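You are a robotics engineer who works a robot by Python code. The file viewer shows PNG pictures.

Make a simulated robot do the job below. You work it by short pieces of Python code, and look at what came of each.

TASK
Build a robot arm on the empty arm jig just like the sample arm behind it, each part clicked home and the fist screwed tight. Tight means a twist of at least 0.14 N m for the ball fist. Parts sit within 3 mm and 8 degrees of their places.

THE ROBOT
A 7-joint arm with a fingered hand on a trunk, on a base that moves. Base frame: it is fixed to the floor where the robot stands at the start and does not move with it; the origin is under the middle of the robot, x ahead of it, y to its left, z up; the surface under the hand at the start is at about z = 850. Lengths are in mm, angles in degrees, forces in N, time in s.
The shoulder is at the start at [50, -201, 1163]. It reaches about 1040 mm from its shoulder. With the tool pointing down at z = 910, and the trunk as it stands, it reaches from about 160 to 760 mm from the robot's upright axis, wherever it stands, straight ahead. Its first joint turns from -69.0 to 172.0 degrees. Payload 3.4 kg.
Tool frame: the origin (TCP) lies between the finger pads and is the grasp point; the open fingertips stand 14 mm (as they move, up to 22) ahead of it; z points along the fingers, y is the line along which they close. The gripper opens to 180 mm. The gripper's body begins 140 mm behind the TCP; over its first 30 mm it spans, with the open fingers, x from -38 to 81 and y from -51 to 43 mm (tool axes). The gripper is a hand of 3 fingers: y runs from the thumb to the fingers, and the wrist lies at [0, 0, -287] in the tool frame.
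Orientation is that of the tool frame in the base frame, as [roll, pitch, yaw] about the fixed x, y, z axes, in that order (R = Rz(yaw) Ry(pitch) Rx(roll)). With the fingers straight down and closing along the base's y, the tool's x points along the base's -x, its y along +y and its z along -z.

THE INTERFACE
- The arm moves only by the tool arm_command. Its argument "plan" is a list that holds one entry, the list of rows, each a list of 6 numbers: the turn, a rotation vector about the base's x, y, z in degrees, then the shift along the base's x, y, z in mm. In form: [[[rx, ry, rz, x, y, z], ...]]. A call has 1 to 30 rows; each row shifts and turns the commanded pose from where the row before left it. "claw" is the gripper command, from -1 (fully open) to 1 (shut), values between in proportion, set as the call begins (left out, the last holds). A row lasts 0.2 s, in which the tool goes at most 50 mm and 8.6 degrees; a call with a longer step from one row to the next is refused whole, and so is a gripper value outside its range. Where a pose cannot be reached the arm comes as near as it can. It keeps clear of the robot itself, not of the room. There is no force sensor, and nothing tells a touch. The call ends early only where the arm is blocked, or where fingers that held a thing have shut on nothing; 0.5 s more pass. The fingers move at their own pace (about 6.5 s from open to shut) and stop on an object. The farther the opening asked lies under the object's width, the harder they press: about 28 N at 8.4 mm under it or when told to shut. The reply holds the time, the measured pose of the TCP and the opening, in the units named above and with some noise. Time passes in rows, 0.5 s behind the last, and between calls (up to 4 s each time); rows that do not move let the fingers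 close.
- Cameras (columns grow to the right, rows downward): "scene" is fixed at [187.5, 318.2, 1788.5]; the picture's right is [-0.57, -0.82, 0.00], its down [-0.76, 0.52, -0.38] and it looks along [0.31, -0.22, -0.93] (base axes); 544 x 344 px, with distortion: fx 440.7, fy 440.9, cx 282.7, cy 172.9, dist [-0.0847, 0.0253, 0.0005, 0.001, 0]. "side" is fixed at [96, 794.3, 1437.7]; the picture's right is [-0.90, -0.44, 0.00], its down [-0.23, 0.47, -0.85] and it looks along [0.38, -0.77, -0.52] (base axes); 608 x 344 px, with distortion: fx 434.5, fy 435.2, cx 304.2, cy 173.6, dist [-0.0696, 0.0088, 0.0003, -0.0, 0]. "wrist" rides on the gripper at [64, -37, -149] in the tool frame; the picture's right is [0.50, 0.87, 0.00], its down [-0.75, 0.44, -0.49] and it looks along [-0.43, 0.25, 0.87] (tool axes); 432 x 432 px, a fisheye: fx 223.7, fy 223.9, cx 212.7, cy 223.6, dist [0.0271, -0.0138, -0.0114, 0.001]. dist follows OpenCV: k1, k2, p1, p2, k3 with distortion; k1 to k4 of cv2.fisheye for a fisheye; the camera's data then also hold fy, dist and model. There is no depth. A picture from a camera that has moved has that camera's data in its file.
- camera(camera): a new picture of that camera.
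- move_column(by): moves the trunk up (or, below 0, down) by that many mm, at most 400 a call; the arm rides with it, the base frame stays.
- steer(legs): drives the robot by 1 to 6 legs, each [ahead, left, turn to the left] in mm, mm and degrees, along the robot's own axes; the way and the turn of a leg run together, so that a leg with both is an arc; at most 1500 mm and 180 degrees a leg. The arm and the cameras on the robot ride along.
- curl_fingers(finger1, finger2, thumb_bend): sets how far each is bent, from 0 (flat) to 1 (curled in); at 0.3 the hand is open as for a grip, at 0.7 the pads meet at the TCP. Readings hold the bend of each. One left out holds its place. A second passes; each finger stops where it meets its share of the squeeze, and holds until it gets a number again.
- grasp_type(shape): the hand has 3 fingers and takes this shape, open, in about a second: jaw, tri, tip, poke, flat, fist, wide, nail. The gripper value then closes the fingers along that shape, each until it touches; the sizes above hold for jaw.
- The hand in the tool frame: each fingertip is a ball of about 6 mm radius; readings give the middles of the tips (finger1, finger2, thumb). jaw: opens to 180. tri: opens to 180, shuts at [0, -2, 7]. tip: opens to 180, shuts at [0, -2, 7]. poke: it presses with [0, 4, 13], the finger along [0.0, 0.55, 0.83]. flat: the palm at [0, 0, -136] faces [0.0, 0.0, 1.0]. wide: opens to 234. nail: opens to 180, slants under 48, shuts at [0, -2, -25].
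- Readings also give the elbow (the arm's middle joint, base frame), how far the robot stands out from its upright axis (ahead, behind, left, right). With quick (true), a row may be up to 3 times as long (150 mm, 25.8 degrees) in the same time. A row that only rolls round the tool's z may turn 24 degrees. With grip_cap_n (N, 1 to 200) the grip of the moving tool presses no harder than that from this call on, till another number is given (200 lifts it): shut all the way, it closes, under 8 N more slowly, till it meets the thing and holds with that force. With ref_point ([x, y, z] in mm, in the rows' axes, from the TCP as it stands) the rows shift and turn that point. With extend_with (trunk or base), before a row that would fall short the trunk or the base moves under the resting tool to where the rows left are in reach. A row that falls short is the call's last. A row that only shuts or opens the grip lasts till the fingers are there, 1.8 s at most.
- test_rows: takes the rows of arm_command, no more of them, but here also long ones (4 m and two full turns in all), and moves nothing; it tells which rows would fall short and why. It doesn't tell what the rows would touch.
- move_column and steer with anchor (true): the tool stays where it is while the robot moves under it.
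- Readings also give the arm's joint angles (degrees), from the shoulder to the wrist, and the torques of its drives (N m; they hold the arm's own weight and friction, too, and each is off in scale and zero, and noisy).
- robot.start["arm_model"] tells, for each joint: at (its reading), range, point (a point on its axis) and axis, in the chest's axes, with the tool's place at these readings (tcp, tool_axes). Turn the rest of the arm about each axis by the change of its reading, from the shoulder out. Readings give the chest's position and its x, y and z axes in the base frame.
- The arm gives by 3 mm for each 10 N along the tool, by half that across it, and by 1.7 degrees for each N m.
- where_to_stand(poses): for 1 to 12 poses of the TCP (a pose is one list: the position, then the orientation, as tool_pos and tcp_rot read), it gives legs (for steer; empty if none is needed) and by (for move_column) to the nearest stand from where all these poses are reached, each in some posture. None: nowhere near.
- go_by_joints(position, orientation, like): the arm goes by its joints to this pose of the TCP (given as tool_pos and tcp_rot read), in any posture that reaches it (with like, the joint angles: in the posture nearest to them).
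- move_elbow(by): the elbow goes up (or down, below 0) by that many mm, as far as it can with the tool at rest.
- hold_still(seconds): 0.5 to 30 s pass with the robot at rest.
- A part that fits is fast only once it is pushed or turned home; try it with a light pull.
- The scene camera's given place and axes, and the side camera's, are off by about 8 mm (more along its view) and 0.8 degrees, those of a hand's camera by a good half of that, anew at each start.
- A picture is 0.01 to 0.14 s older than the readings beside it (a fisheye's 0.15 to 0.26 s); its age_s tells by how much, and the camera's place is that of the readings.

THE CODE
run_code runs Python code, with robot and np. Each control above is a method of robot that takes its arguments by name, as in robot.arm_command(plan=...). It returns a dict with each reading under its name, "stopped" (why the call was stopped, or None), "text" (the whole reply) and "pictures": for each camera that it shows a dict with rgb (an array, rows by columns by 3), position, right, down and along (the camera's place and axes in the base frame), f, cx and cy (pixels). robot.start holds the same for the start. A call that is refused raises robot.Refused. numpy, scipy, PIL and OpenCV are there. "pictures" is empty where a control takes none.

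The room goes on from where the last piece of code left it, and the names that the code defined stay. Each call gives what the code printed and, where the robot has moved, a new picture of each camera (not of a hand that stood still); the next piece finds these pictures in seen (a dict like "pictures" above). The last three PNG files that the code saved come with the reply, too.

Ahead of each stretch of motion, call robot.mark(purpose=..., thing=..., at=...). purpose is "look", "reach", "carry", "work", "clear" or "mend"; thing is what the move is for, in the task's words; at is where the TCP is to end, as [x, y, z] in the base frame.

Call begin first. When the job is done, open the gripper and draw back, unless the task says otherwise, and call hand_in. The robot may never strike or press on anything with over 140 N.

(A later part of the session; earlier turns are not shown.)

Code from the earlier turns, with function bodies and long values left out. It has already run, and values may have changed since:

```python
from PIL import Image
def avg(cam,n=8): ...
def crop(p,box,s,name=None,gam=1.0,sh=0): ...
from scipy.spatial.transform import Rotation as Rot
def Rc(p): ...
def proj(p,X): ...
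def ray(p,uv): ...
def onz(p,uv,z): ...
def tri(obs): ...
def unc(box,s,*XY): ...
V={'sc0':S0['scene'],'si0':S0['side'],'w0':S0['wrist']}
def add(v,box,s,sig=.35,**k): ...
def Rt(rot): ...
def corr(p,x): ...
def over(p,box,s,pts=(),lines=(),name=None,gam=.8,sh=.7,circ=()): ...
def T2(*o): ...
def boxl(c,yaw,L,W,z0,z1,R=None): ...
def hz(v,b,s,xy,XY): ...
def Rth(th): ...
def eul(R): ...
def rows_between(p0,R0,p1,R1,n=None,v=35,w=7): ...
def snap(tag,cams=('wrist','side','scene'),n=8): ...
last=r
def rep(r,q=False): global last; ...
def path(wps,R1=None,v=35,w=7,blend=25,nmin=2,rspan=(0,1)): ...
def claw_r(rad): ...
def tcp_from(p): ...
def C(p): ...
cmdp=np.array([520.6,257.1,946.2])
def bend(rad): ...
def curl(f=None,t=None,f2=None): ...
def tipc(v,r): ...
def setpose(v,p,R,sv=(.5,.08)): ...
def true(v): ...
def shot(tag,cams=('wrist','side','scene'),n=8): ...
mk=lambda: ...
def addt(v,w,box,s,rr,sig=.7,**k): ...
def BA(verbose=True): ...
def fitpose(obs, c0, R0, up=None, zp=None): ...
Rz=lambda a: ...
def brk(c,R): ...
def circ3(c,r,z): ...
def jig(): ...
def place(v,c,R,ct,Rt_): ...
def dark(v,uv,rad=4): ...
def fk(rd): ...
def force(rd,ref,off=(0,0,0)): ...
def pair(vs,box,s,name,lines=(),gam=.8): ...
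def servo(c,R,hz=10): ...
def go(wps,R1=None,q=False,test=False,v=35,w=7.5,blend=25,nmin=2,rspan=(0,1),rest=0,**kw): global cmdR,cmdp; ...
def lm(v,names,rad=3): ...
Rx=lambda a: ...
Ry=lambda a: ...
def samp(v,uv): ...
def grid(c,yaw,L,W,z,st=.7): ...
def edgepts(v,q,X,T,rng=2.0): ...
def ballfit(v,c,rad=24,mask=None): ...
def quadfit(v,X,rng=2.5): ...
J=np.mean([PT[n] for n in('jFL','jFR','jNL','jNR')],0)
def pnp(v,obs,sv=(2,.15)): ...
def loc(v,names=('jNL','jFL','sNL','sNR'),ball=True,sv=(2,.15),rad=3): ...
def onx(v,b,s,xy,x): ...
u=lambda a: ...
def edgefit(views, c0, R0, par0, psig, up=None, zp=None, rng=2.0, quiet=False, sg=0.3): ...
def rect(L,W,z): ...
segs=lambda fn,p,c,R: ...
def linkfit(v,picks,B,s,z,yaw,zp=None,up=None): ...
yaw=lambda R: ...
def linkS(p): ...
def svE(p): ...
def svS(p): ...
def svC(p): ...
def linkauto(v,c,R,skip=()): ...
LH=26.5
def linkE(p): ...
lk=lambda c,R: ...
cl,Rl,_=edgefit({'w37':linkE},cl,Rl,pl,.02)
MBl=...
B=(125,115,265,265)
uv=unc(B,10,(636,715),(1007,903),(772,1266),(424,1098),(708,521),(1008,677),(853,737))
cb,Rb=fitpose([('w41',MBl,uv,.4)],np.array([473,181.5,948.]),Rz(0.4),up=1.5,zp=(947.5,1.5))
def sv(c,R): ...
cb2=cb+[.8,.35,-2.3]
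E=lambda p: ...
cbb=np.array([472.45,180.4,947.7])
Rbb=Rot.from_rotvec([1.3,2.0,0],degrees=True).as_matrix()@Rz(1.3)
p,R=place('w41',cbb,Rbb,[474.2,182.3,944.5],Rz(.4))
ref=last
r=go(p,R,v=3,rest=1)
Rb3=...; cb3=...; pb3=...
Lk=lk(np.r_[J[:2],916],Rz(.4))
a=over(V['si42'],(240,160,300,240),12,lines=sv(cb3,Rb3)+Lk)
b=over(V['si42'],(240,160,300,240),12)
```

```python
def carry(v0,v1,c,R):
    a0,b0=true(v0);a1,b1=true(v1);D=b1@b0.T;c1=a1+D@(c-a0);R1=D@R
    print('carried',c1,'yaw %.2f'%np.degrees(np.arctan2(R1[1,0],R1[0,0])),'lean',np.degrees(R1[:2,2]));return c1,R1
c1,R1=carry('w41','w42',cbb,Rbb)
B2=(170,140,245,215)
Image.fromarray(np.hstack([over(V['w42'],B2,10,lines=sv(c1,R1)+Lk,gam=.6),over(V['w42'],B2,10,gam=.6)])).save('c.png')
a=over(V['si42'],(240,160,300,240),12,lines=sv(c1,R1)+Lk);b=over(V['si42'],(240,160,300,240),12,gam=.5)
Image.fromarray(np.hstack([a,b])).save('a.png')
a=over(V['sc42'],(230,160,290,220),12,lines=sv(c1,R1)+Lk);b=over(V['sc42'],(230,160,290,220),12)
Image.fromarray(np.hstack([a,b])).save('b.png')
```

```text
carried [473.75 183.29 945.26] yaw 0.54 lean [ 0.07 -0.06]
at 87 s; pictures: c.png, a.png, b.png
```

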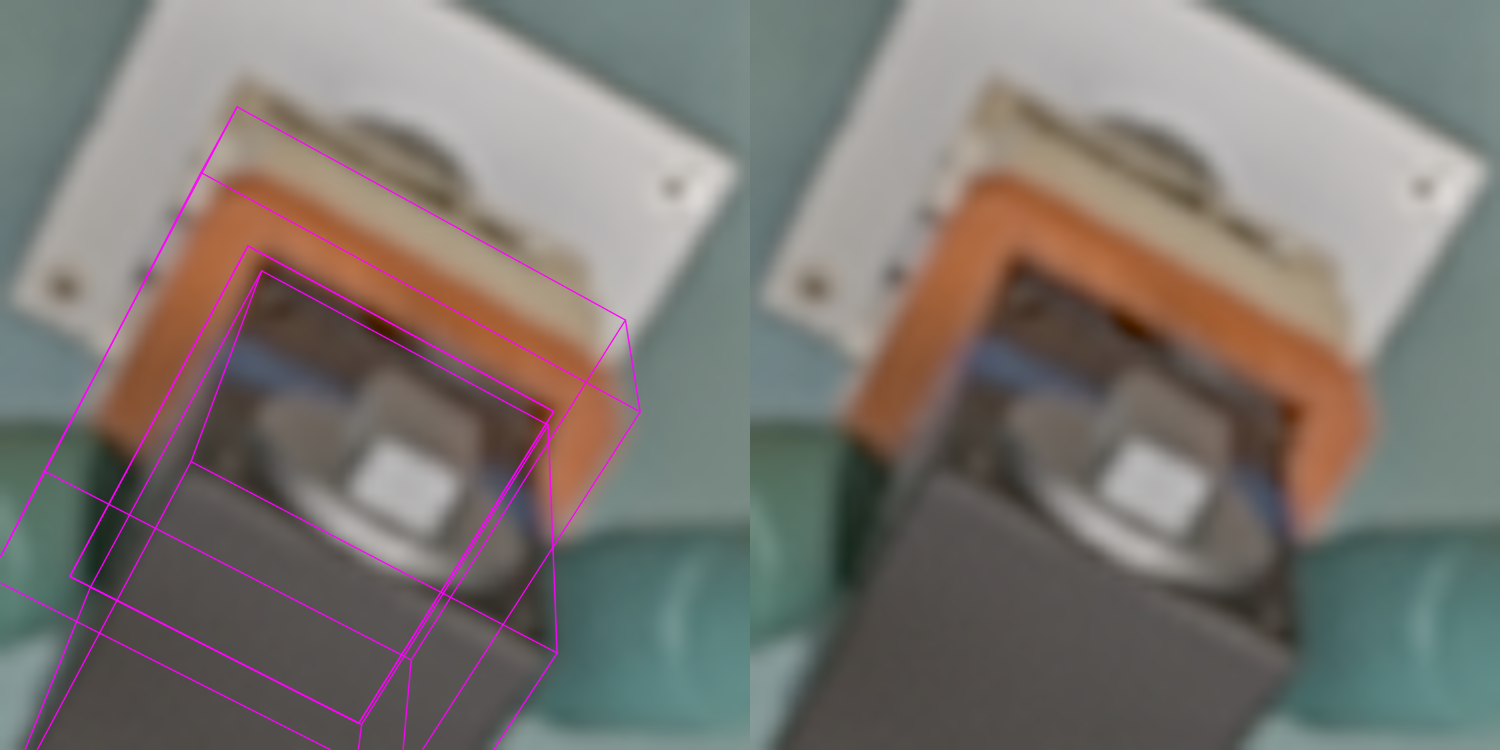

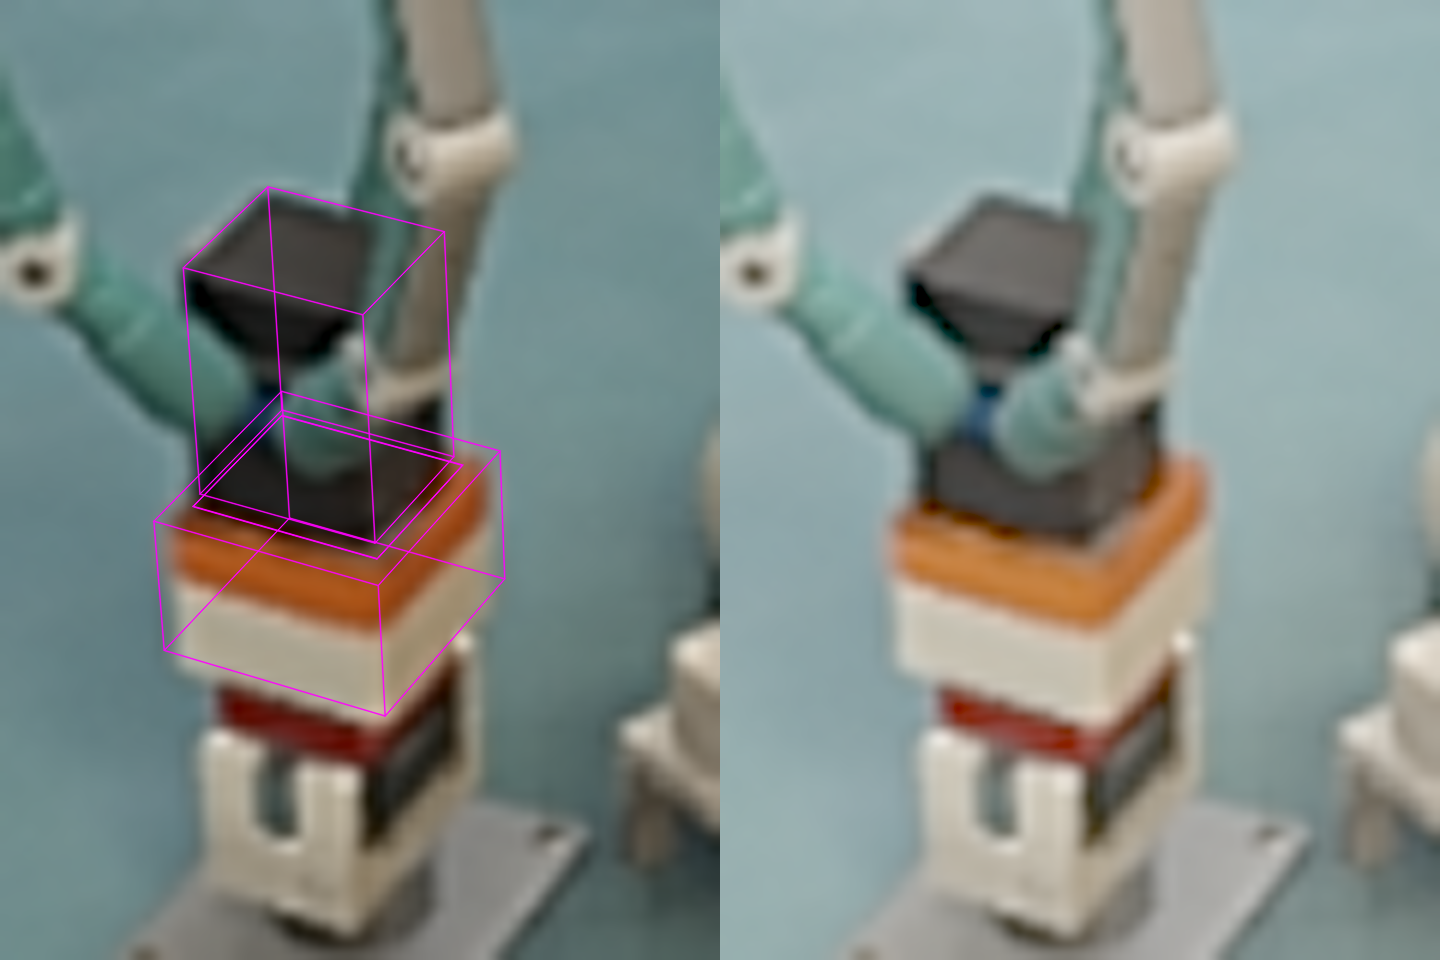

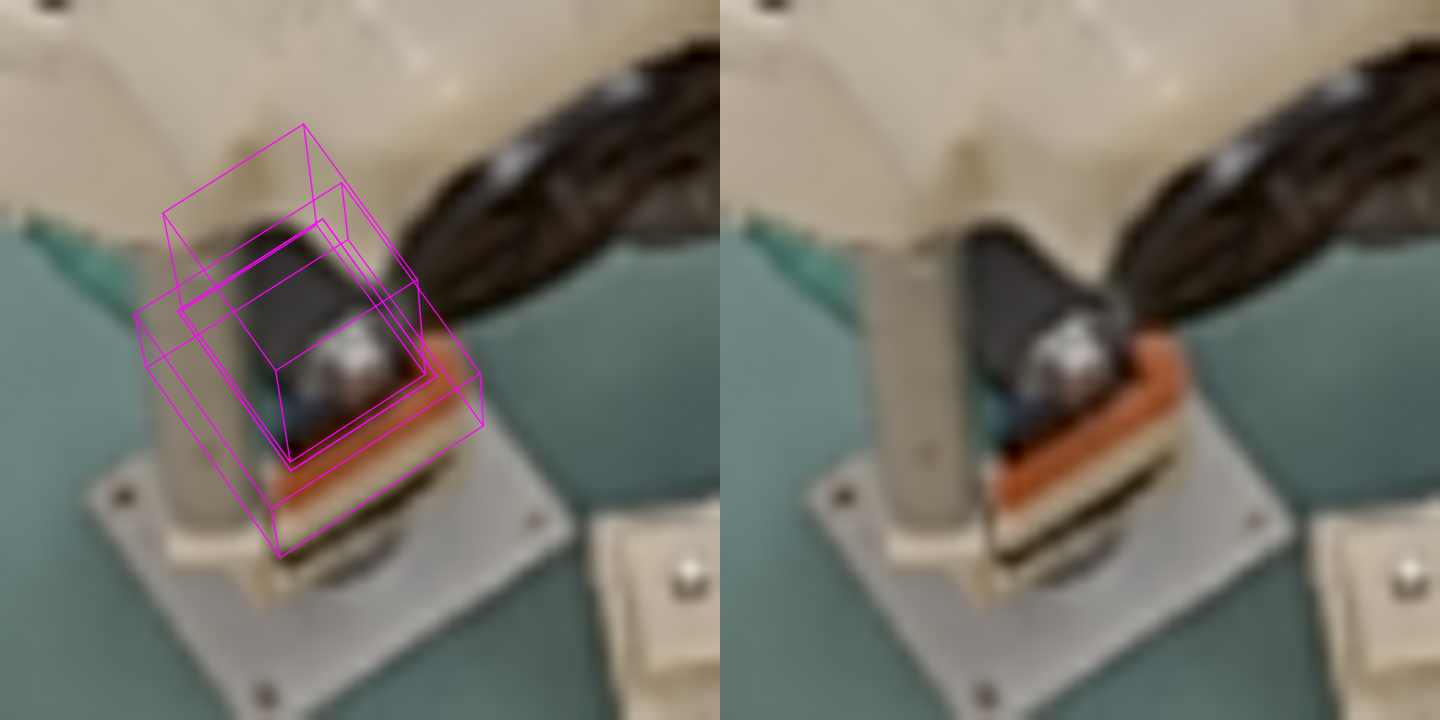

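```python
ref=last
r=go([cmdp+[.15,-.9,-2],cmdp+[.15,-.9,-8.5]],v=2.5,blend=1,rest=1);force(r,ref);shot(43);loc('w43',('jNL','jNR','jFR'))
c1,R1=carry('w41','w43',cbb,Rbb)
Image.fromarray(np.hstack([over(V['w43'],B2,10,lines=sv(c1,R1)+Lk,gam=.6),over(V['w43'],B2,10,gam=.6)])).save('c.png')
a=over(V['si43'],(240,160,300,240),12,lines=sv(c1,R1)+Lk);b=over(V['si43'],(240,160,300,240),12,gam=.5)
Image.fromarray(np.hstack([a,b])).save('a.png')
```

```text
t 88.5 stop None cmd [474.25 192.3  972.31] pos [471.3, 190.5, 971.0] err [-2.95 -1.8  -1.31] roterr [-0.2   0.    0.29]
   gap 22.0 bend [0.67, 0.68, 0.62] tips [[9.7, 6.4, 6.5], [-8.9, 8.0, 7.1], [0.5, -28.1, 8.7]] 
   q [114.5, 35.6, -93.5, 127.2, 104.6, -88.6, 1.5] tq [17.55, -0.86, 13.0, -0.24, -1.12, -0.3, 0.27]
   force on hand [-1.09  0.76  1.46] dq7 torque -0.08 fk shift [ 1.08 -1.73 -7.03]
w43 true [473.1  191.9  972.08] minus cmd [-1.14 -0.4  -0.23] [-0.02 -0.    0.12] res [-0.  -0.4  0.1 -0.8 -0.2  0.9  0.2  0.3]
carried [474.41 182.01 937.12] yaw 0.43 lean [-0.04 -0.01]
at 89 s; pictures: scene, wrist, side, c.png, a.png
```

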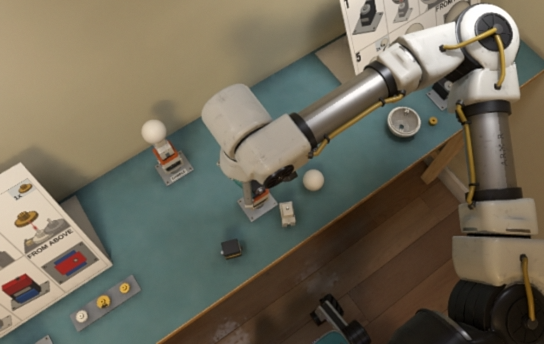

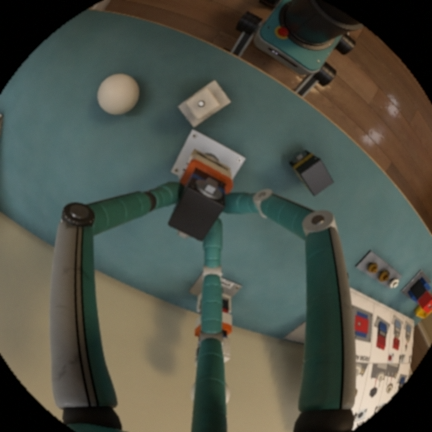

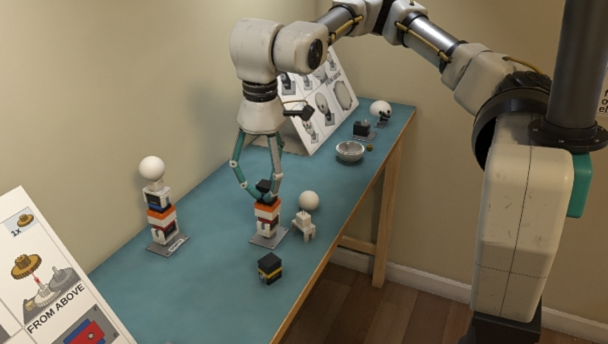

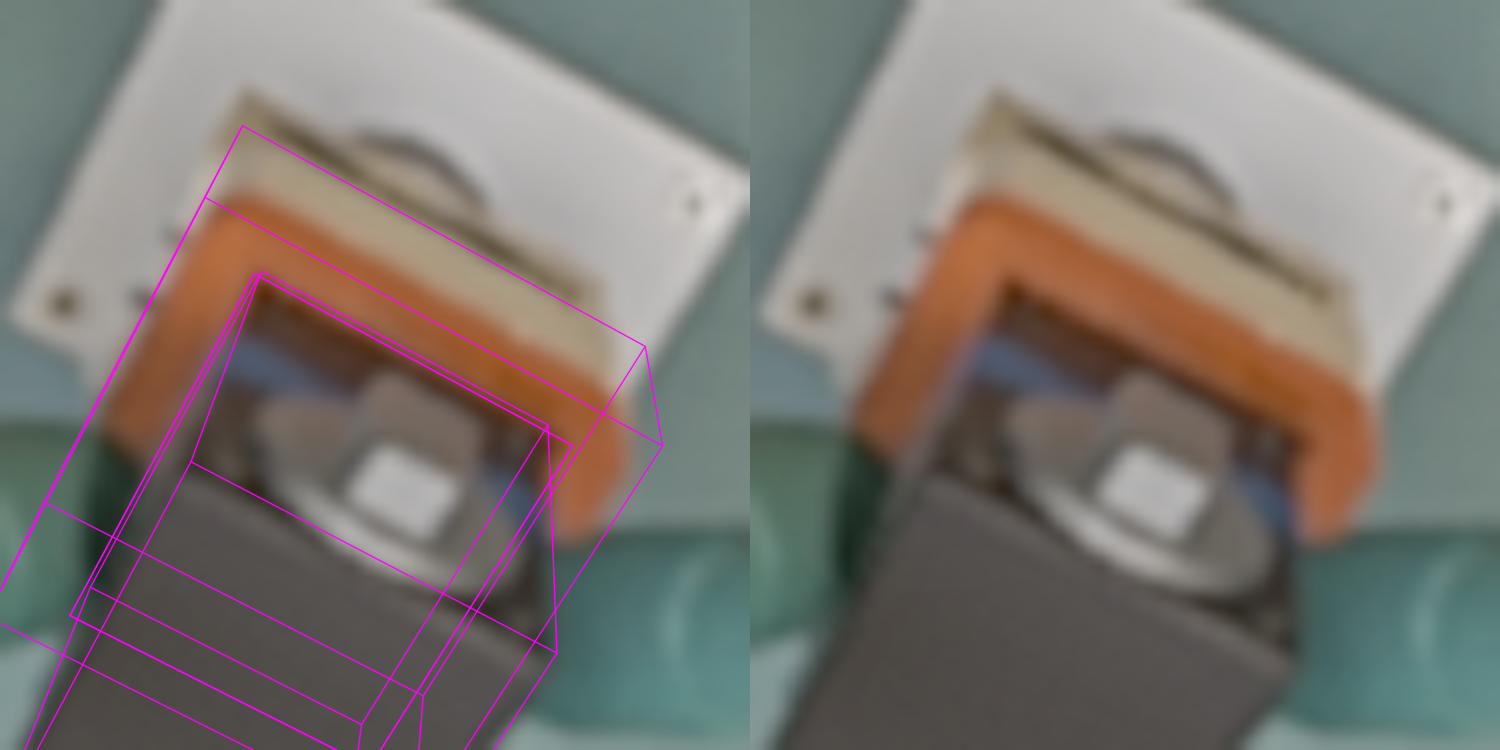

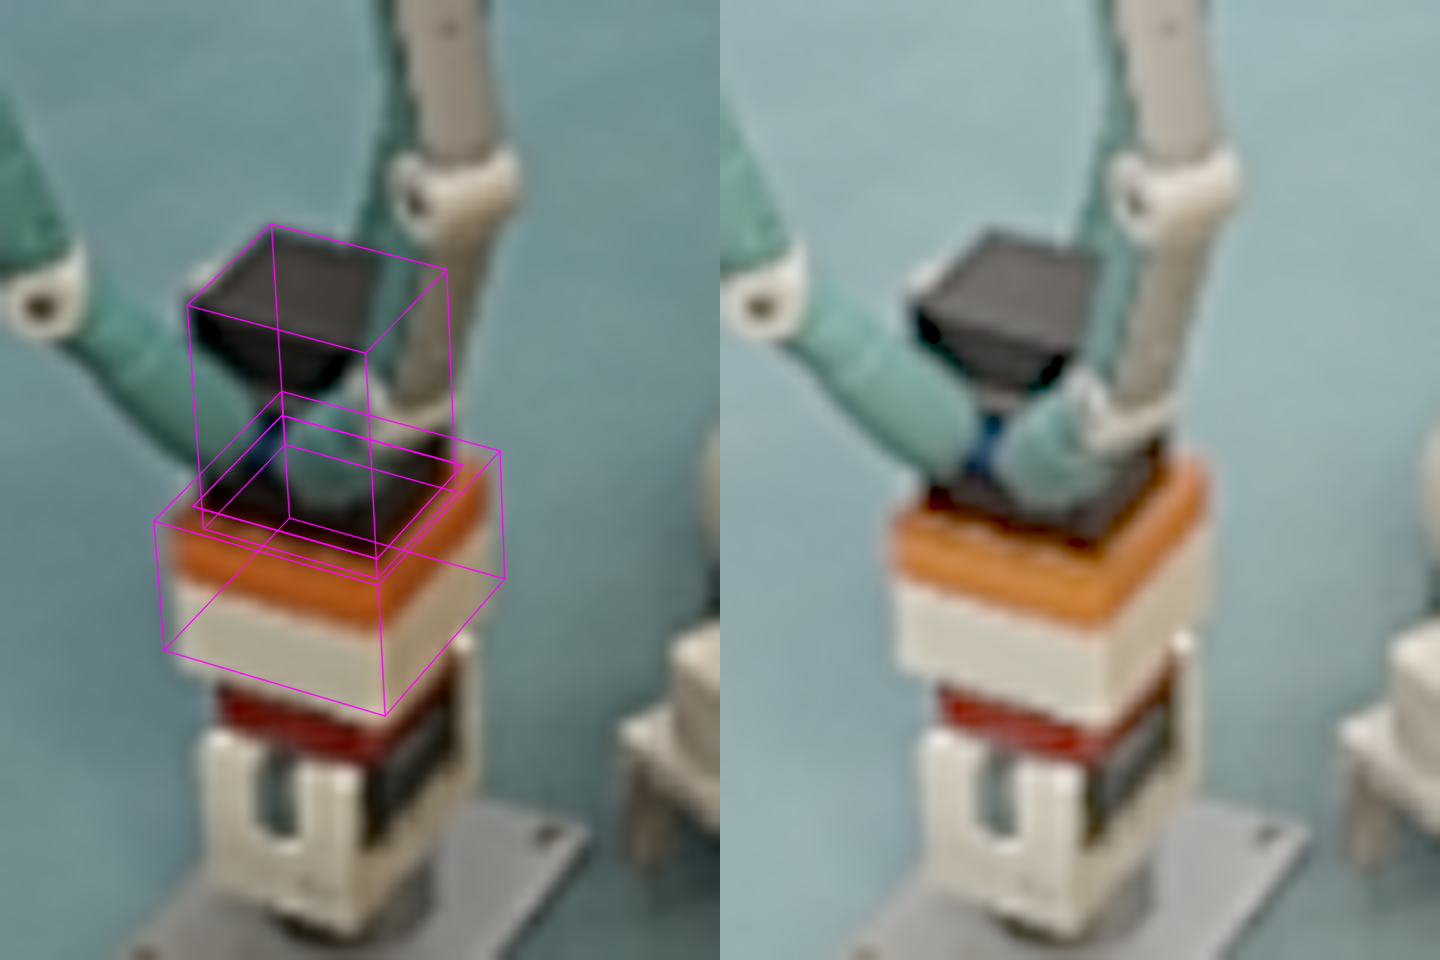

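```python
ref=last
robot.mark(purpose='work',thing='blue servo',at=[float(cmdp[0]),float(cmdp[1]),959.])
r=go(cmdp+[0,0,-13],v=3,rest=1);force(r,ref);shot(44);loc('w44',('jNL','jNR','jFR'))
c1,R1=carry('w41','w44',cbb,Rbb)
Image.fromarray(np.hstack([over(V['w44'],B,5,lines=sv(c1,R1)+Lk,gam=.6),over(V['w44'],B,5,gam=.6)])).save('c.png')
a=over(V['si44'],(240,160,300,240),12,lines=sv(c1,R1)+Lk);b=over(V['si44'],(240,160,300,240),12,gam=.5)
Image.fromarray(np.hstack([a,b])).save('a.png')
```

```text
t 90.7 stop None cmd [474.25 192.3  959.31] pos [470.7, 190.1, 965.3] err [-3.55 -2.2   5.99] roterr [-0.  -0.3  0.1]
   gap 22.0 bend [0.66, 0.67, 0.61] tips [[10.8, 8.8, 9.5], [-9.0, 9.2, 8.5], [-0.1, -25.8, 8.0]] 
   q [113.6, 36.0, -93.9, 127.6, 103.3, -88.1, 1.6] tq [12.38, -1.56, 9.23, 0.21, -0.75, 0.27, 0.28]
   force on hand [-2.12 -1.7  12.56] dq7 torque 0.01 fk shift [ 1.75 -1.45 -7.09]
w44 true [473.44 191.38 964.72] minus cmd [-0.8  -0.92  5.4 ] [ 0.04 -0.07 -0.04] res [ 1.4 -0.2 -1.  -0.2 -1.1  0.6  0.7 -0. ]
carried [474.76 181.52 929.74] yaw 0.27 lean [-0.11 -0.06]
at 91 s; pictures: scene, wrist, side, c.png, a.png
```

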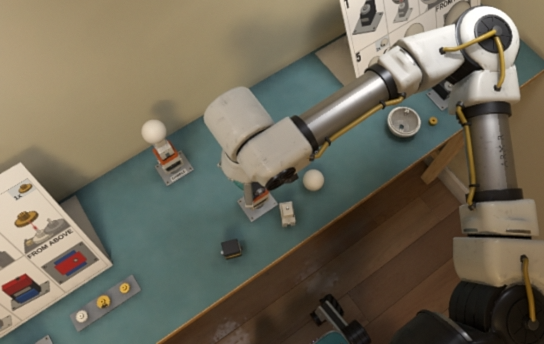

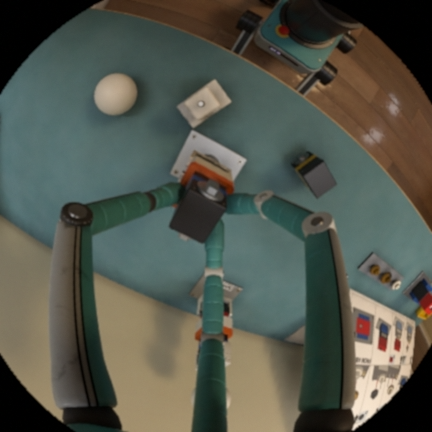

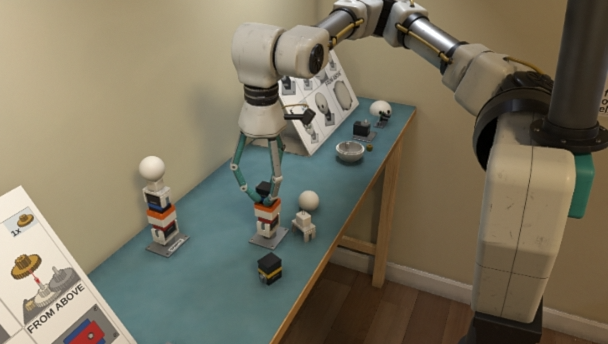

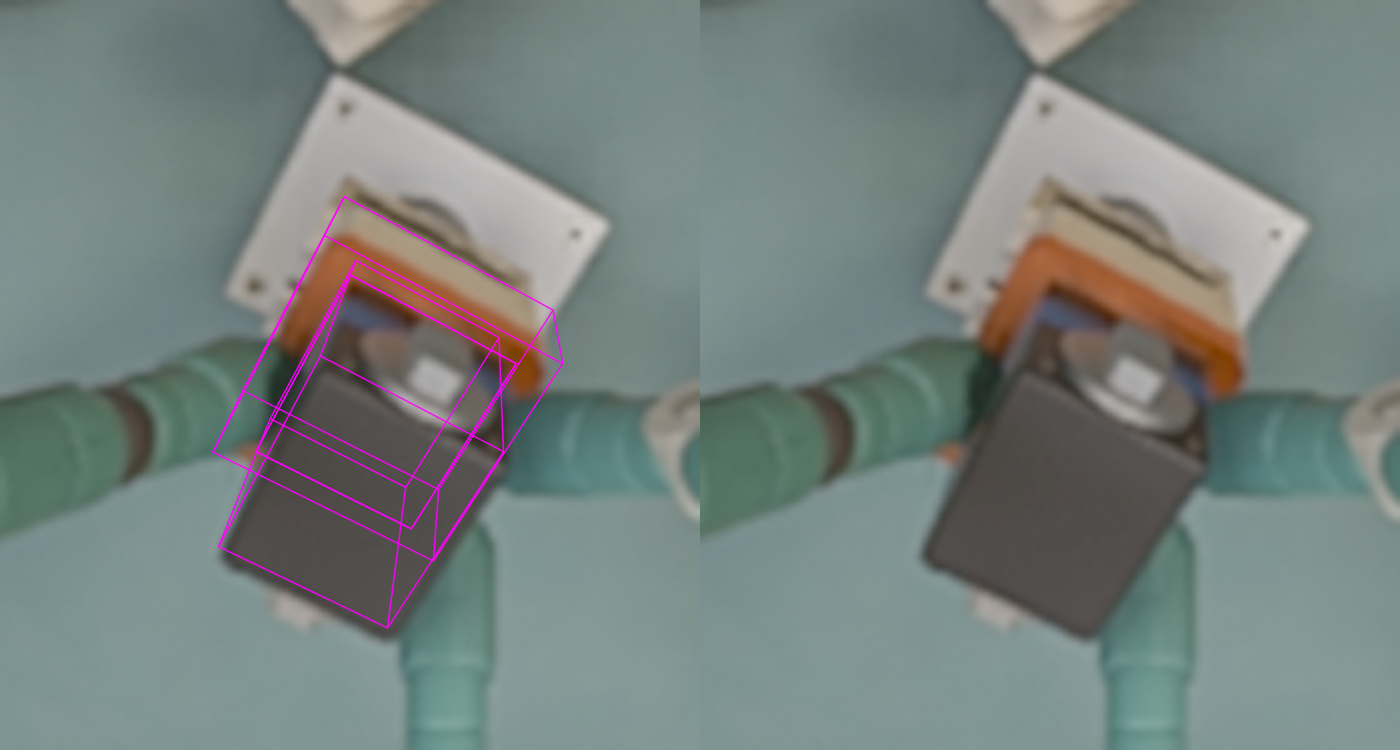

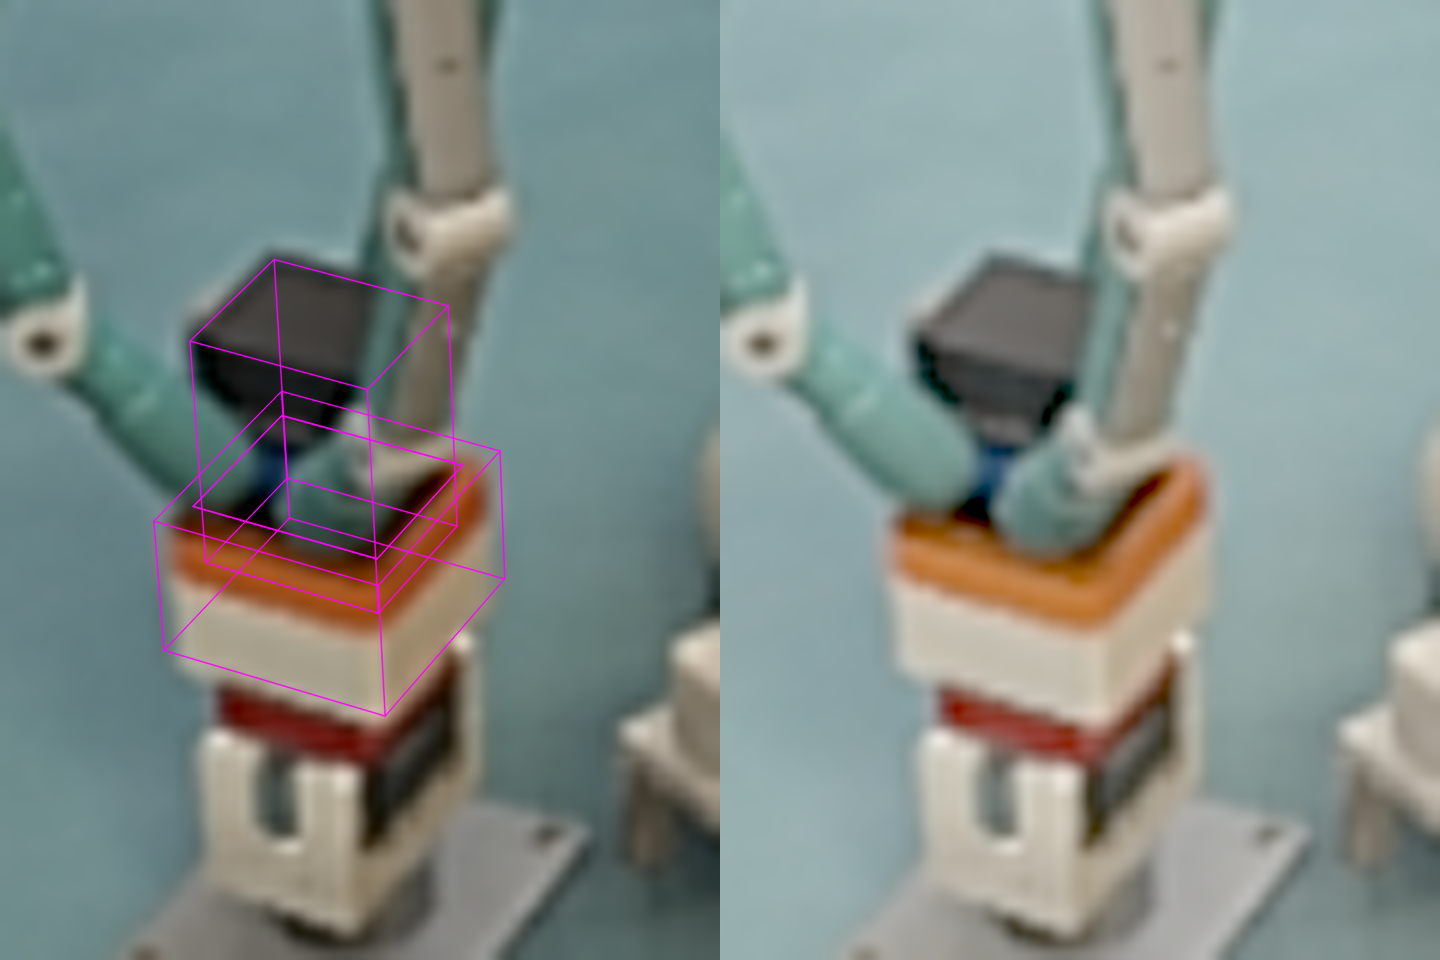

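```python
r=go(cmdp+[0,0,-3],v=3,rest=1);force(r,ref);shot(45);loc('w45',('jNL','jNR','jFR'))
c1,R1=carry('w41','w45',cbb,Rbb)
Ls=sv(np.r_[J[:2],932],Rz(.4))
pair(['w44','w45'],B,5,'c.png',lines=Ls,gam=.6)
pair(['si44','si45'],(240,160,300,240),12,'a.png',lines=Ls,gam=.6)
```

```text
t 91.5 stop None cmd [474.25 192.3  956.31] pos [470.8, 192.2, 963.4] err [-3.45 -0.1   7.09] roterr [-0.  -0.4  0.2]
   gap 21.4 bend [0.67, 0.67, 0.61] tips [[8.5, 7.4, 8.0], [-8.8, 8.2, 8.2], [0.3, -27.9, 7.5]] 
   q [113.5, 35.8, -94.0, 127.6, 103.0, -88.0, 1.8] tq [10.99, -2.21, 7.16, 0.09, -0.33, -0.09, 0.34]
   force on hand [-2.04 -0.4  16.75] dq7 torque 0.07 fk shift [ 2.33 -0.14 -7.99]
w45 true [473.96 192.46 963.58] minus cmd [-0.28  0.16  7.26] [ 0.02 -0.06 -0.08] res [-0.4  0.8  0.3 -1.6  0.1  1.  -0.2 -0.1]
carried [475.27 182.58 928.61] yaw 0.23 lean [-0.1  -0.04]
at 92 s; pictures: scene, wrist, side, c.png, a.png
```

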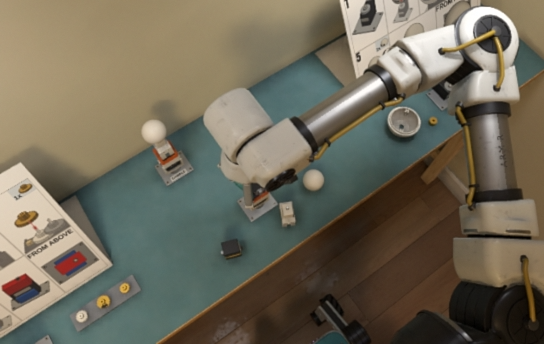

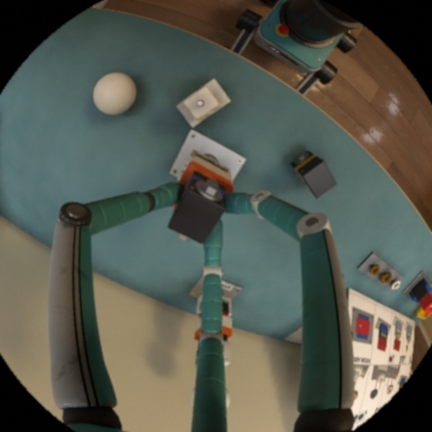

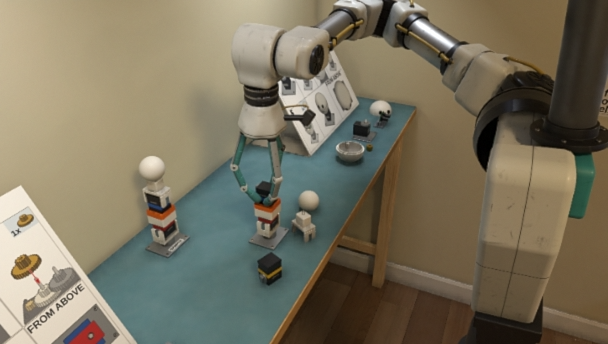

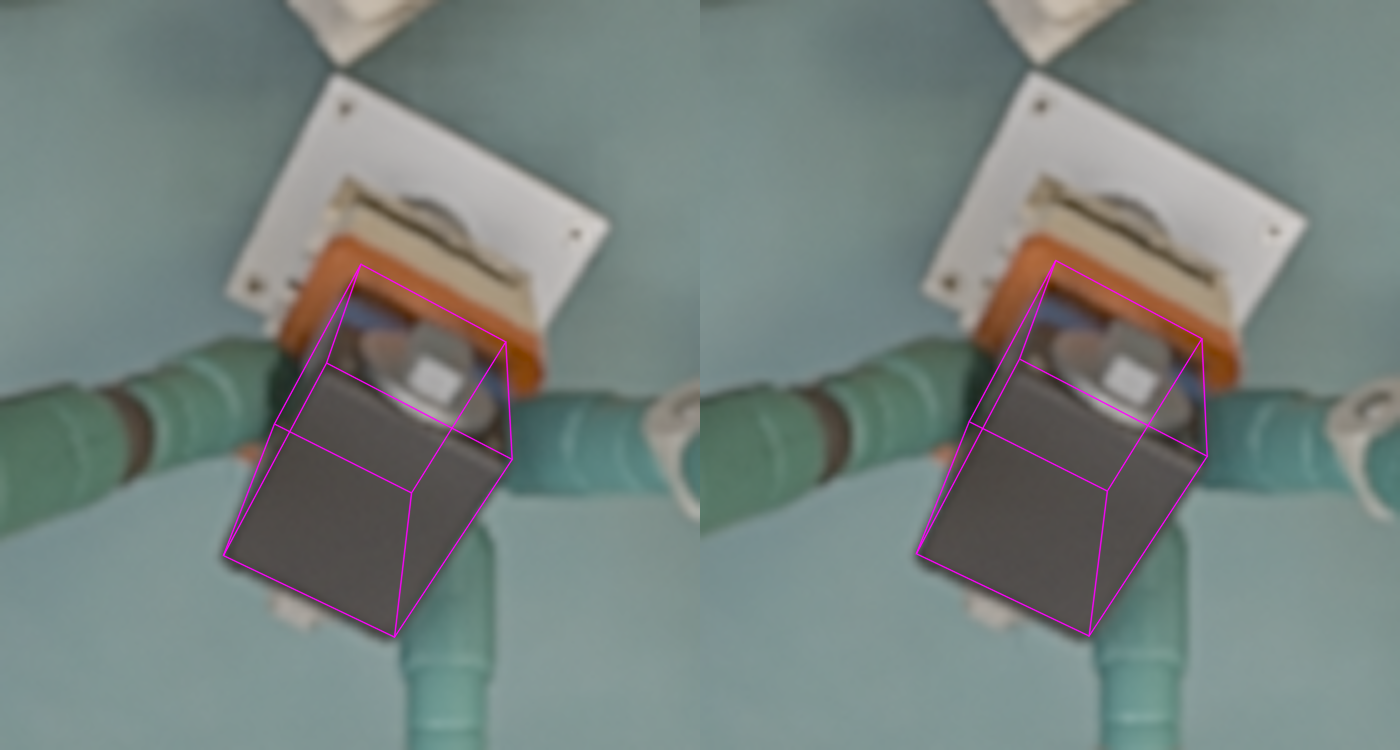

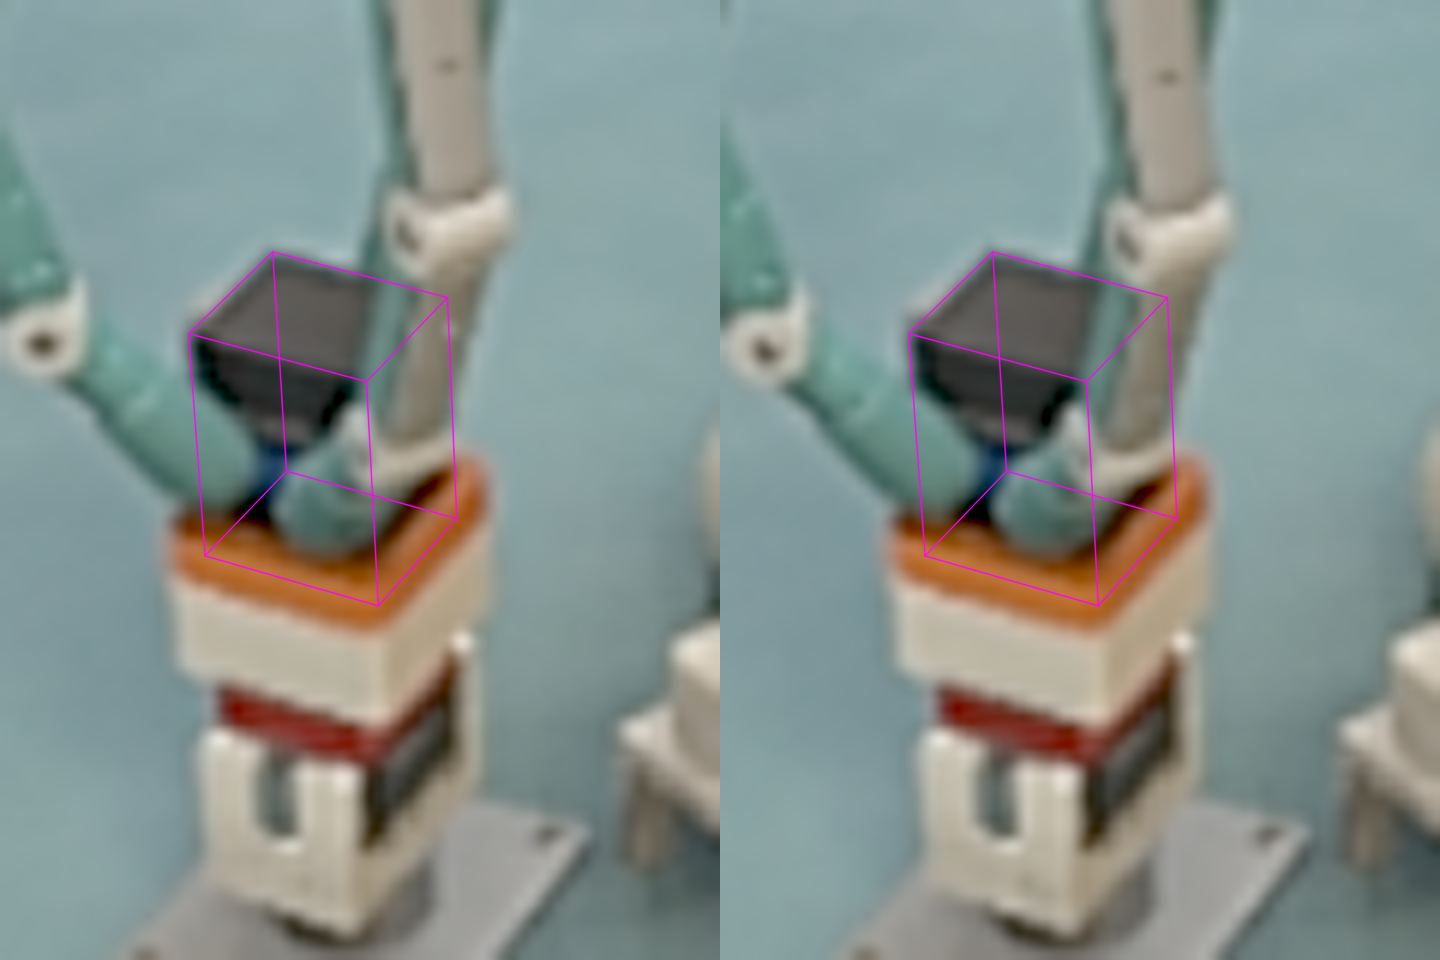

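```python
r=go([cmdp[0],cmdp[1],970],v=5,rest=1);force(r,ref);shot(46);loc('w46',('jNL','jNR','jFR'))
pair(['w45','w46'],B,5,'c.png',lines=Ls,gam=.6)
pair(['si45','si46'],(240,160,300,240),12,'a.png',lines=Ls,gam=.6)
over(V['w46'],(165,65,245,140),13,name='b.png',gam=1.2);
```

```text
t 92.8 stop None cmd [474.25 192.3  970.  ] pos [470.6, 191.7, 966.4] err [-3.65 -0.6  -3.6 ] roterr [0.1 0.1 0.3]
   gap 21.9 bend [0.67, 0.67, 0.61] tips [[9.8, 7.7, 9.3], [-10.6, 8.0, 9.6], [-0.5, -27.9, 8.1]] 
   q [114.5, 35.9, -94.3, 127.7, 104.1, -87.6, 1.6] tq [20.83, -0.22, 16.05, -1.17, -1.72, -0.67, 0.38]
   force on hand [ 0.22  1.02 -8.78] dq7 torque 0.11 fk shift [-0.98 -0.2  -5.36]
w46 true [472.7  192.55 965.96] minus cmd [-1.54  0.25 -4.04] [0.03 0.02 0.01] res [-0.1 -0.3  0.2 -0.5 -0.5  0.6  0.5  0.2]
at 93 s; pictures: scene, wrist, side, c.png, a.png, b.png
```

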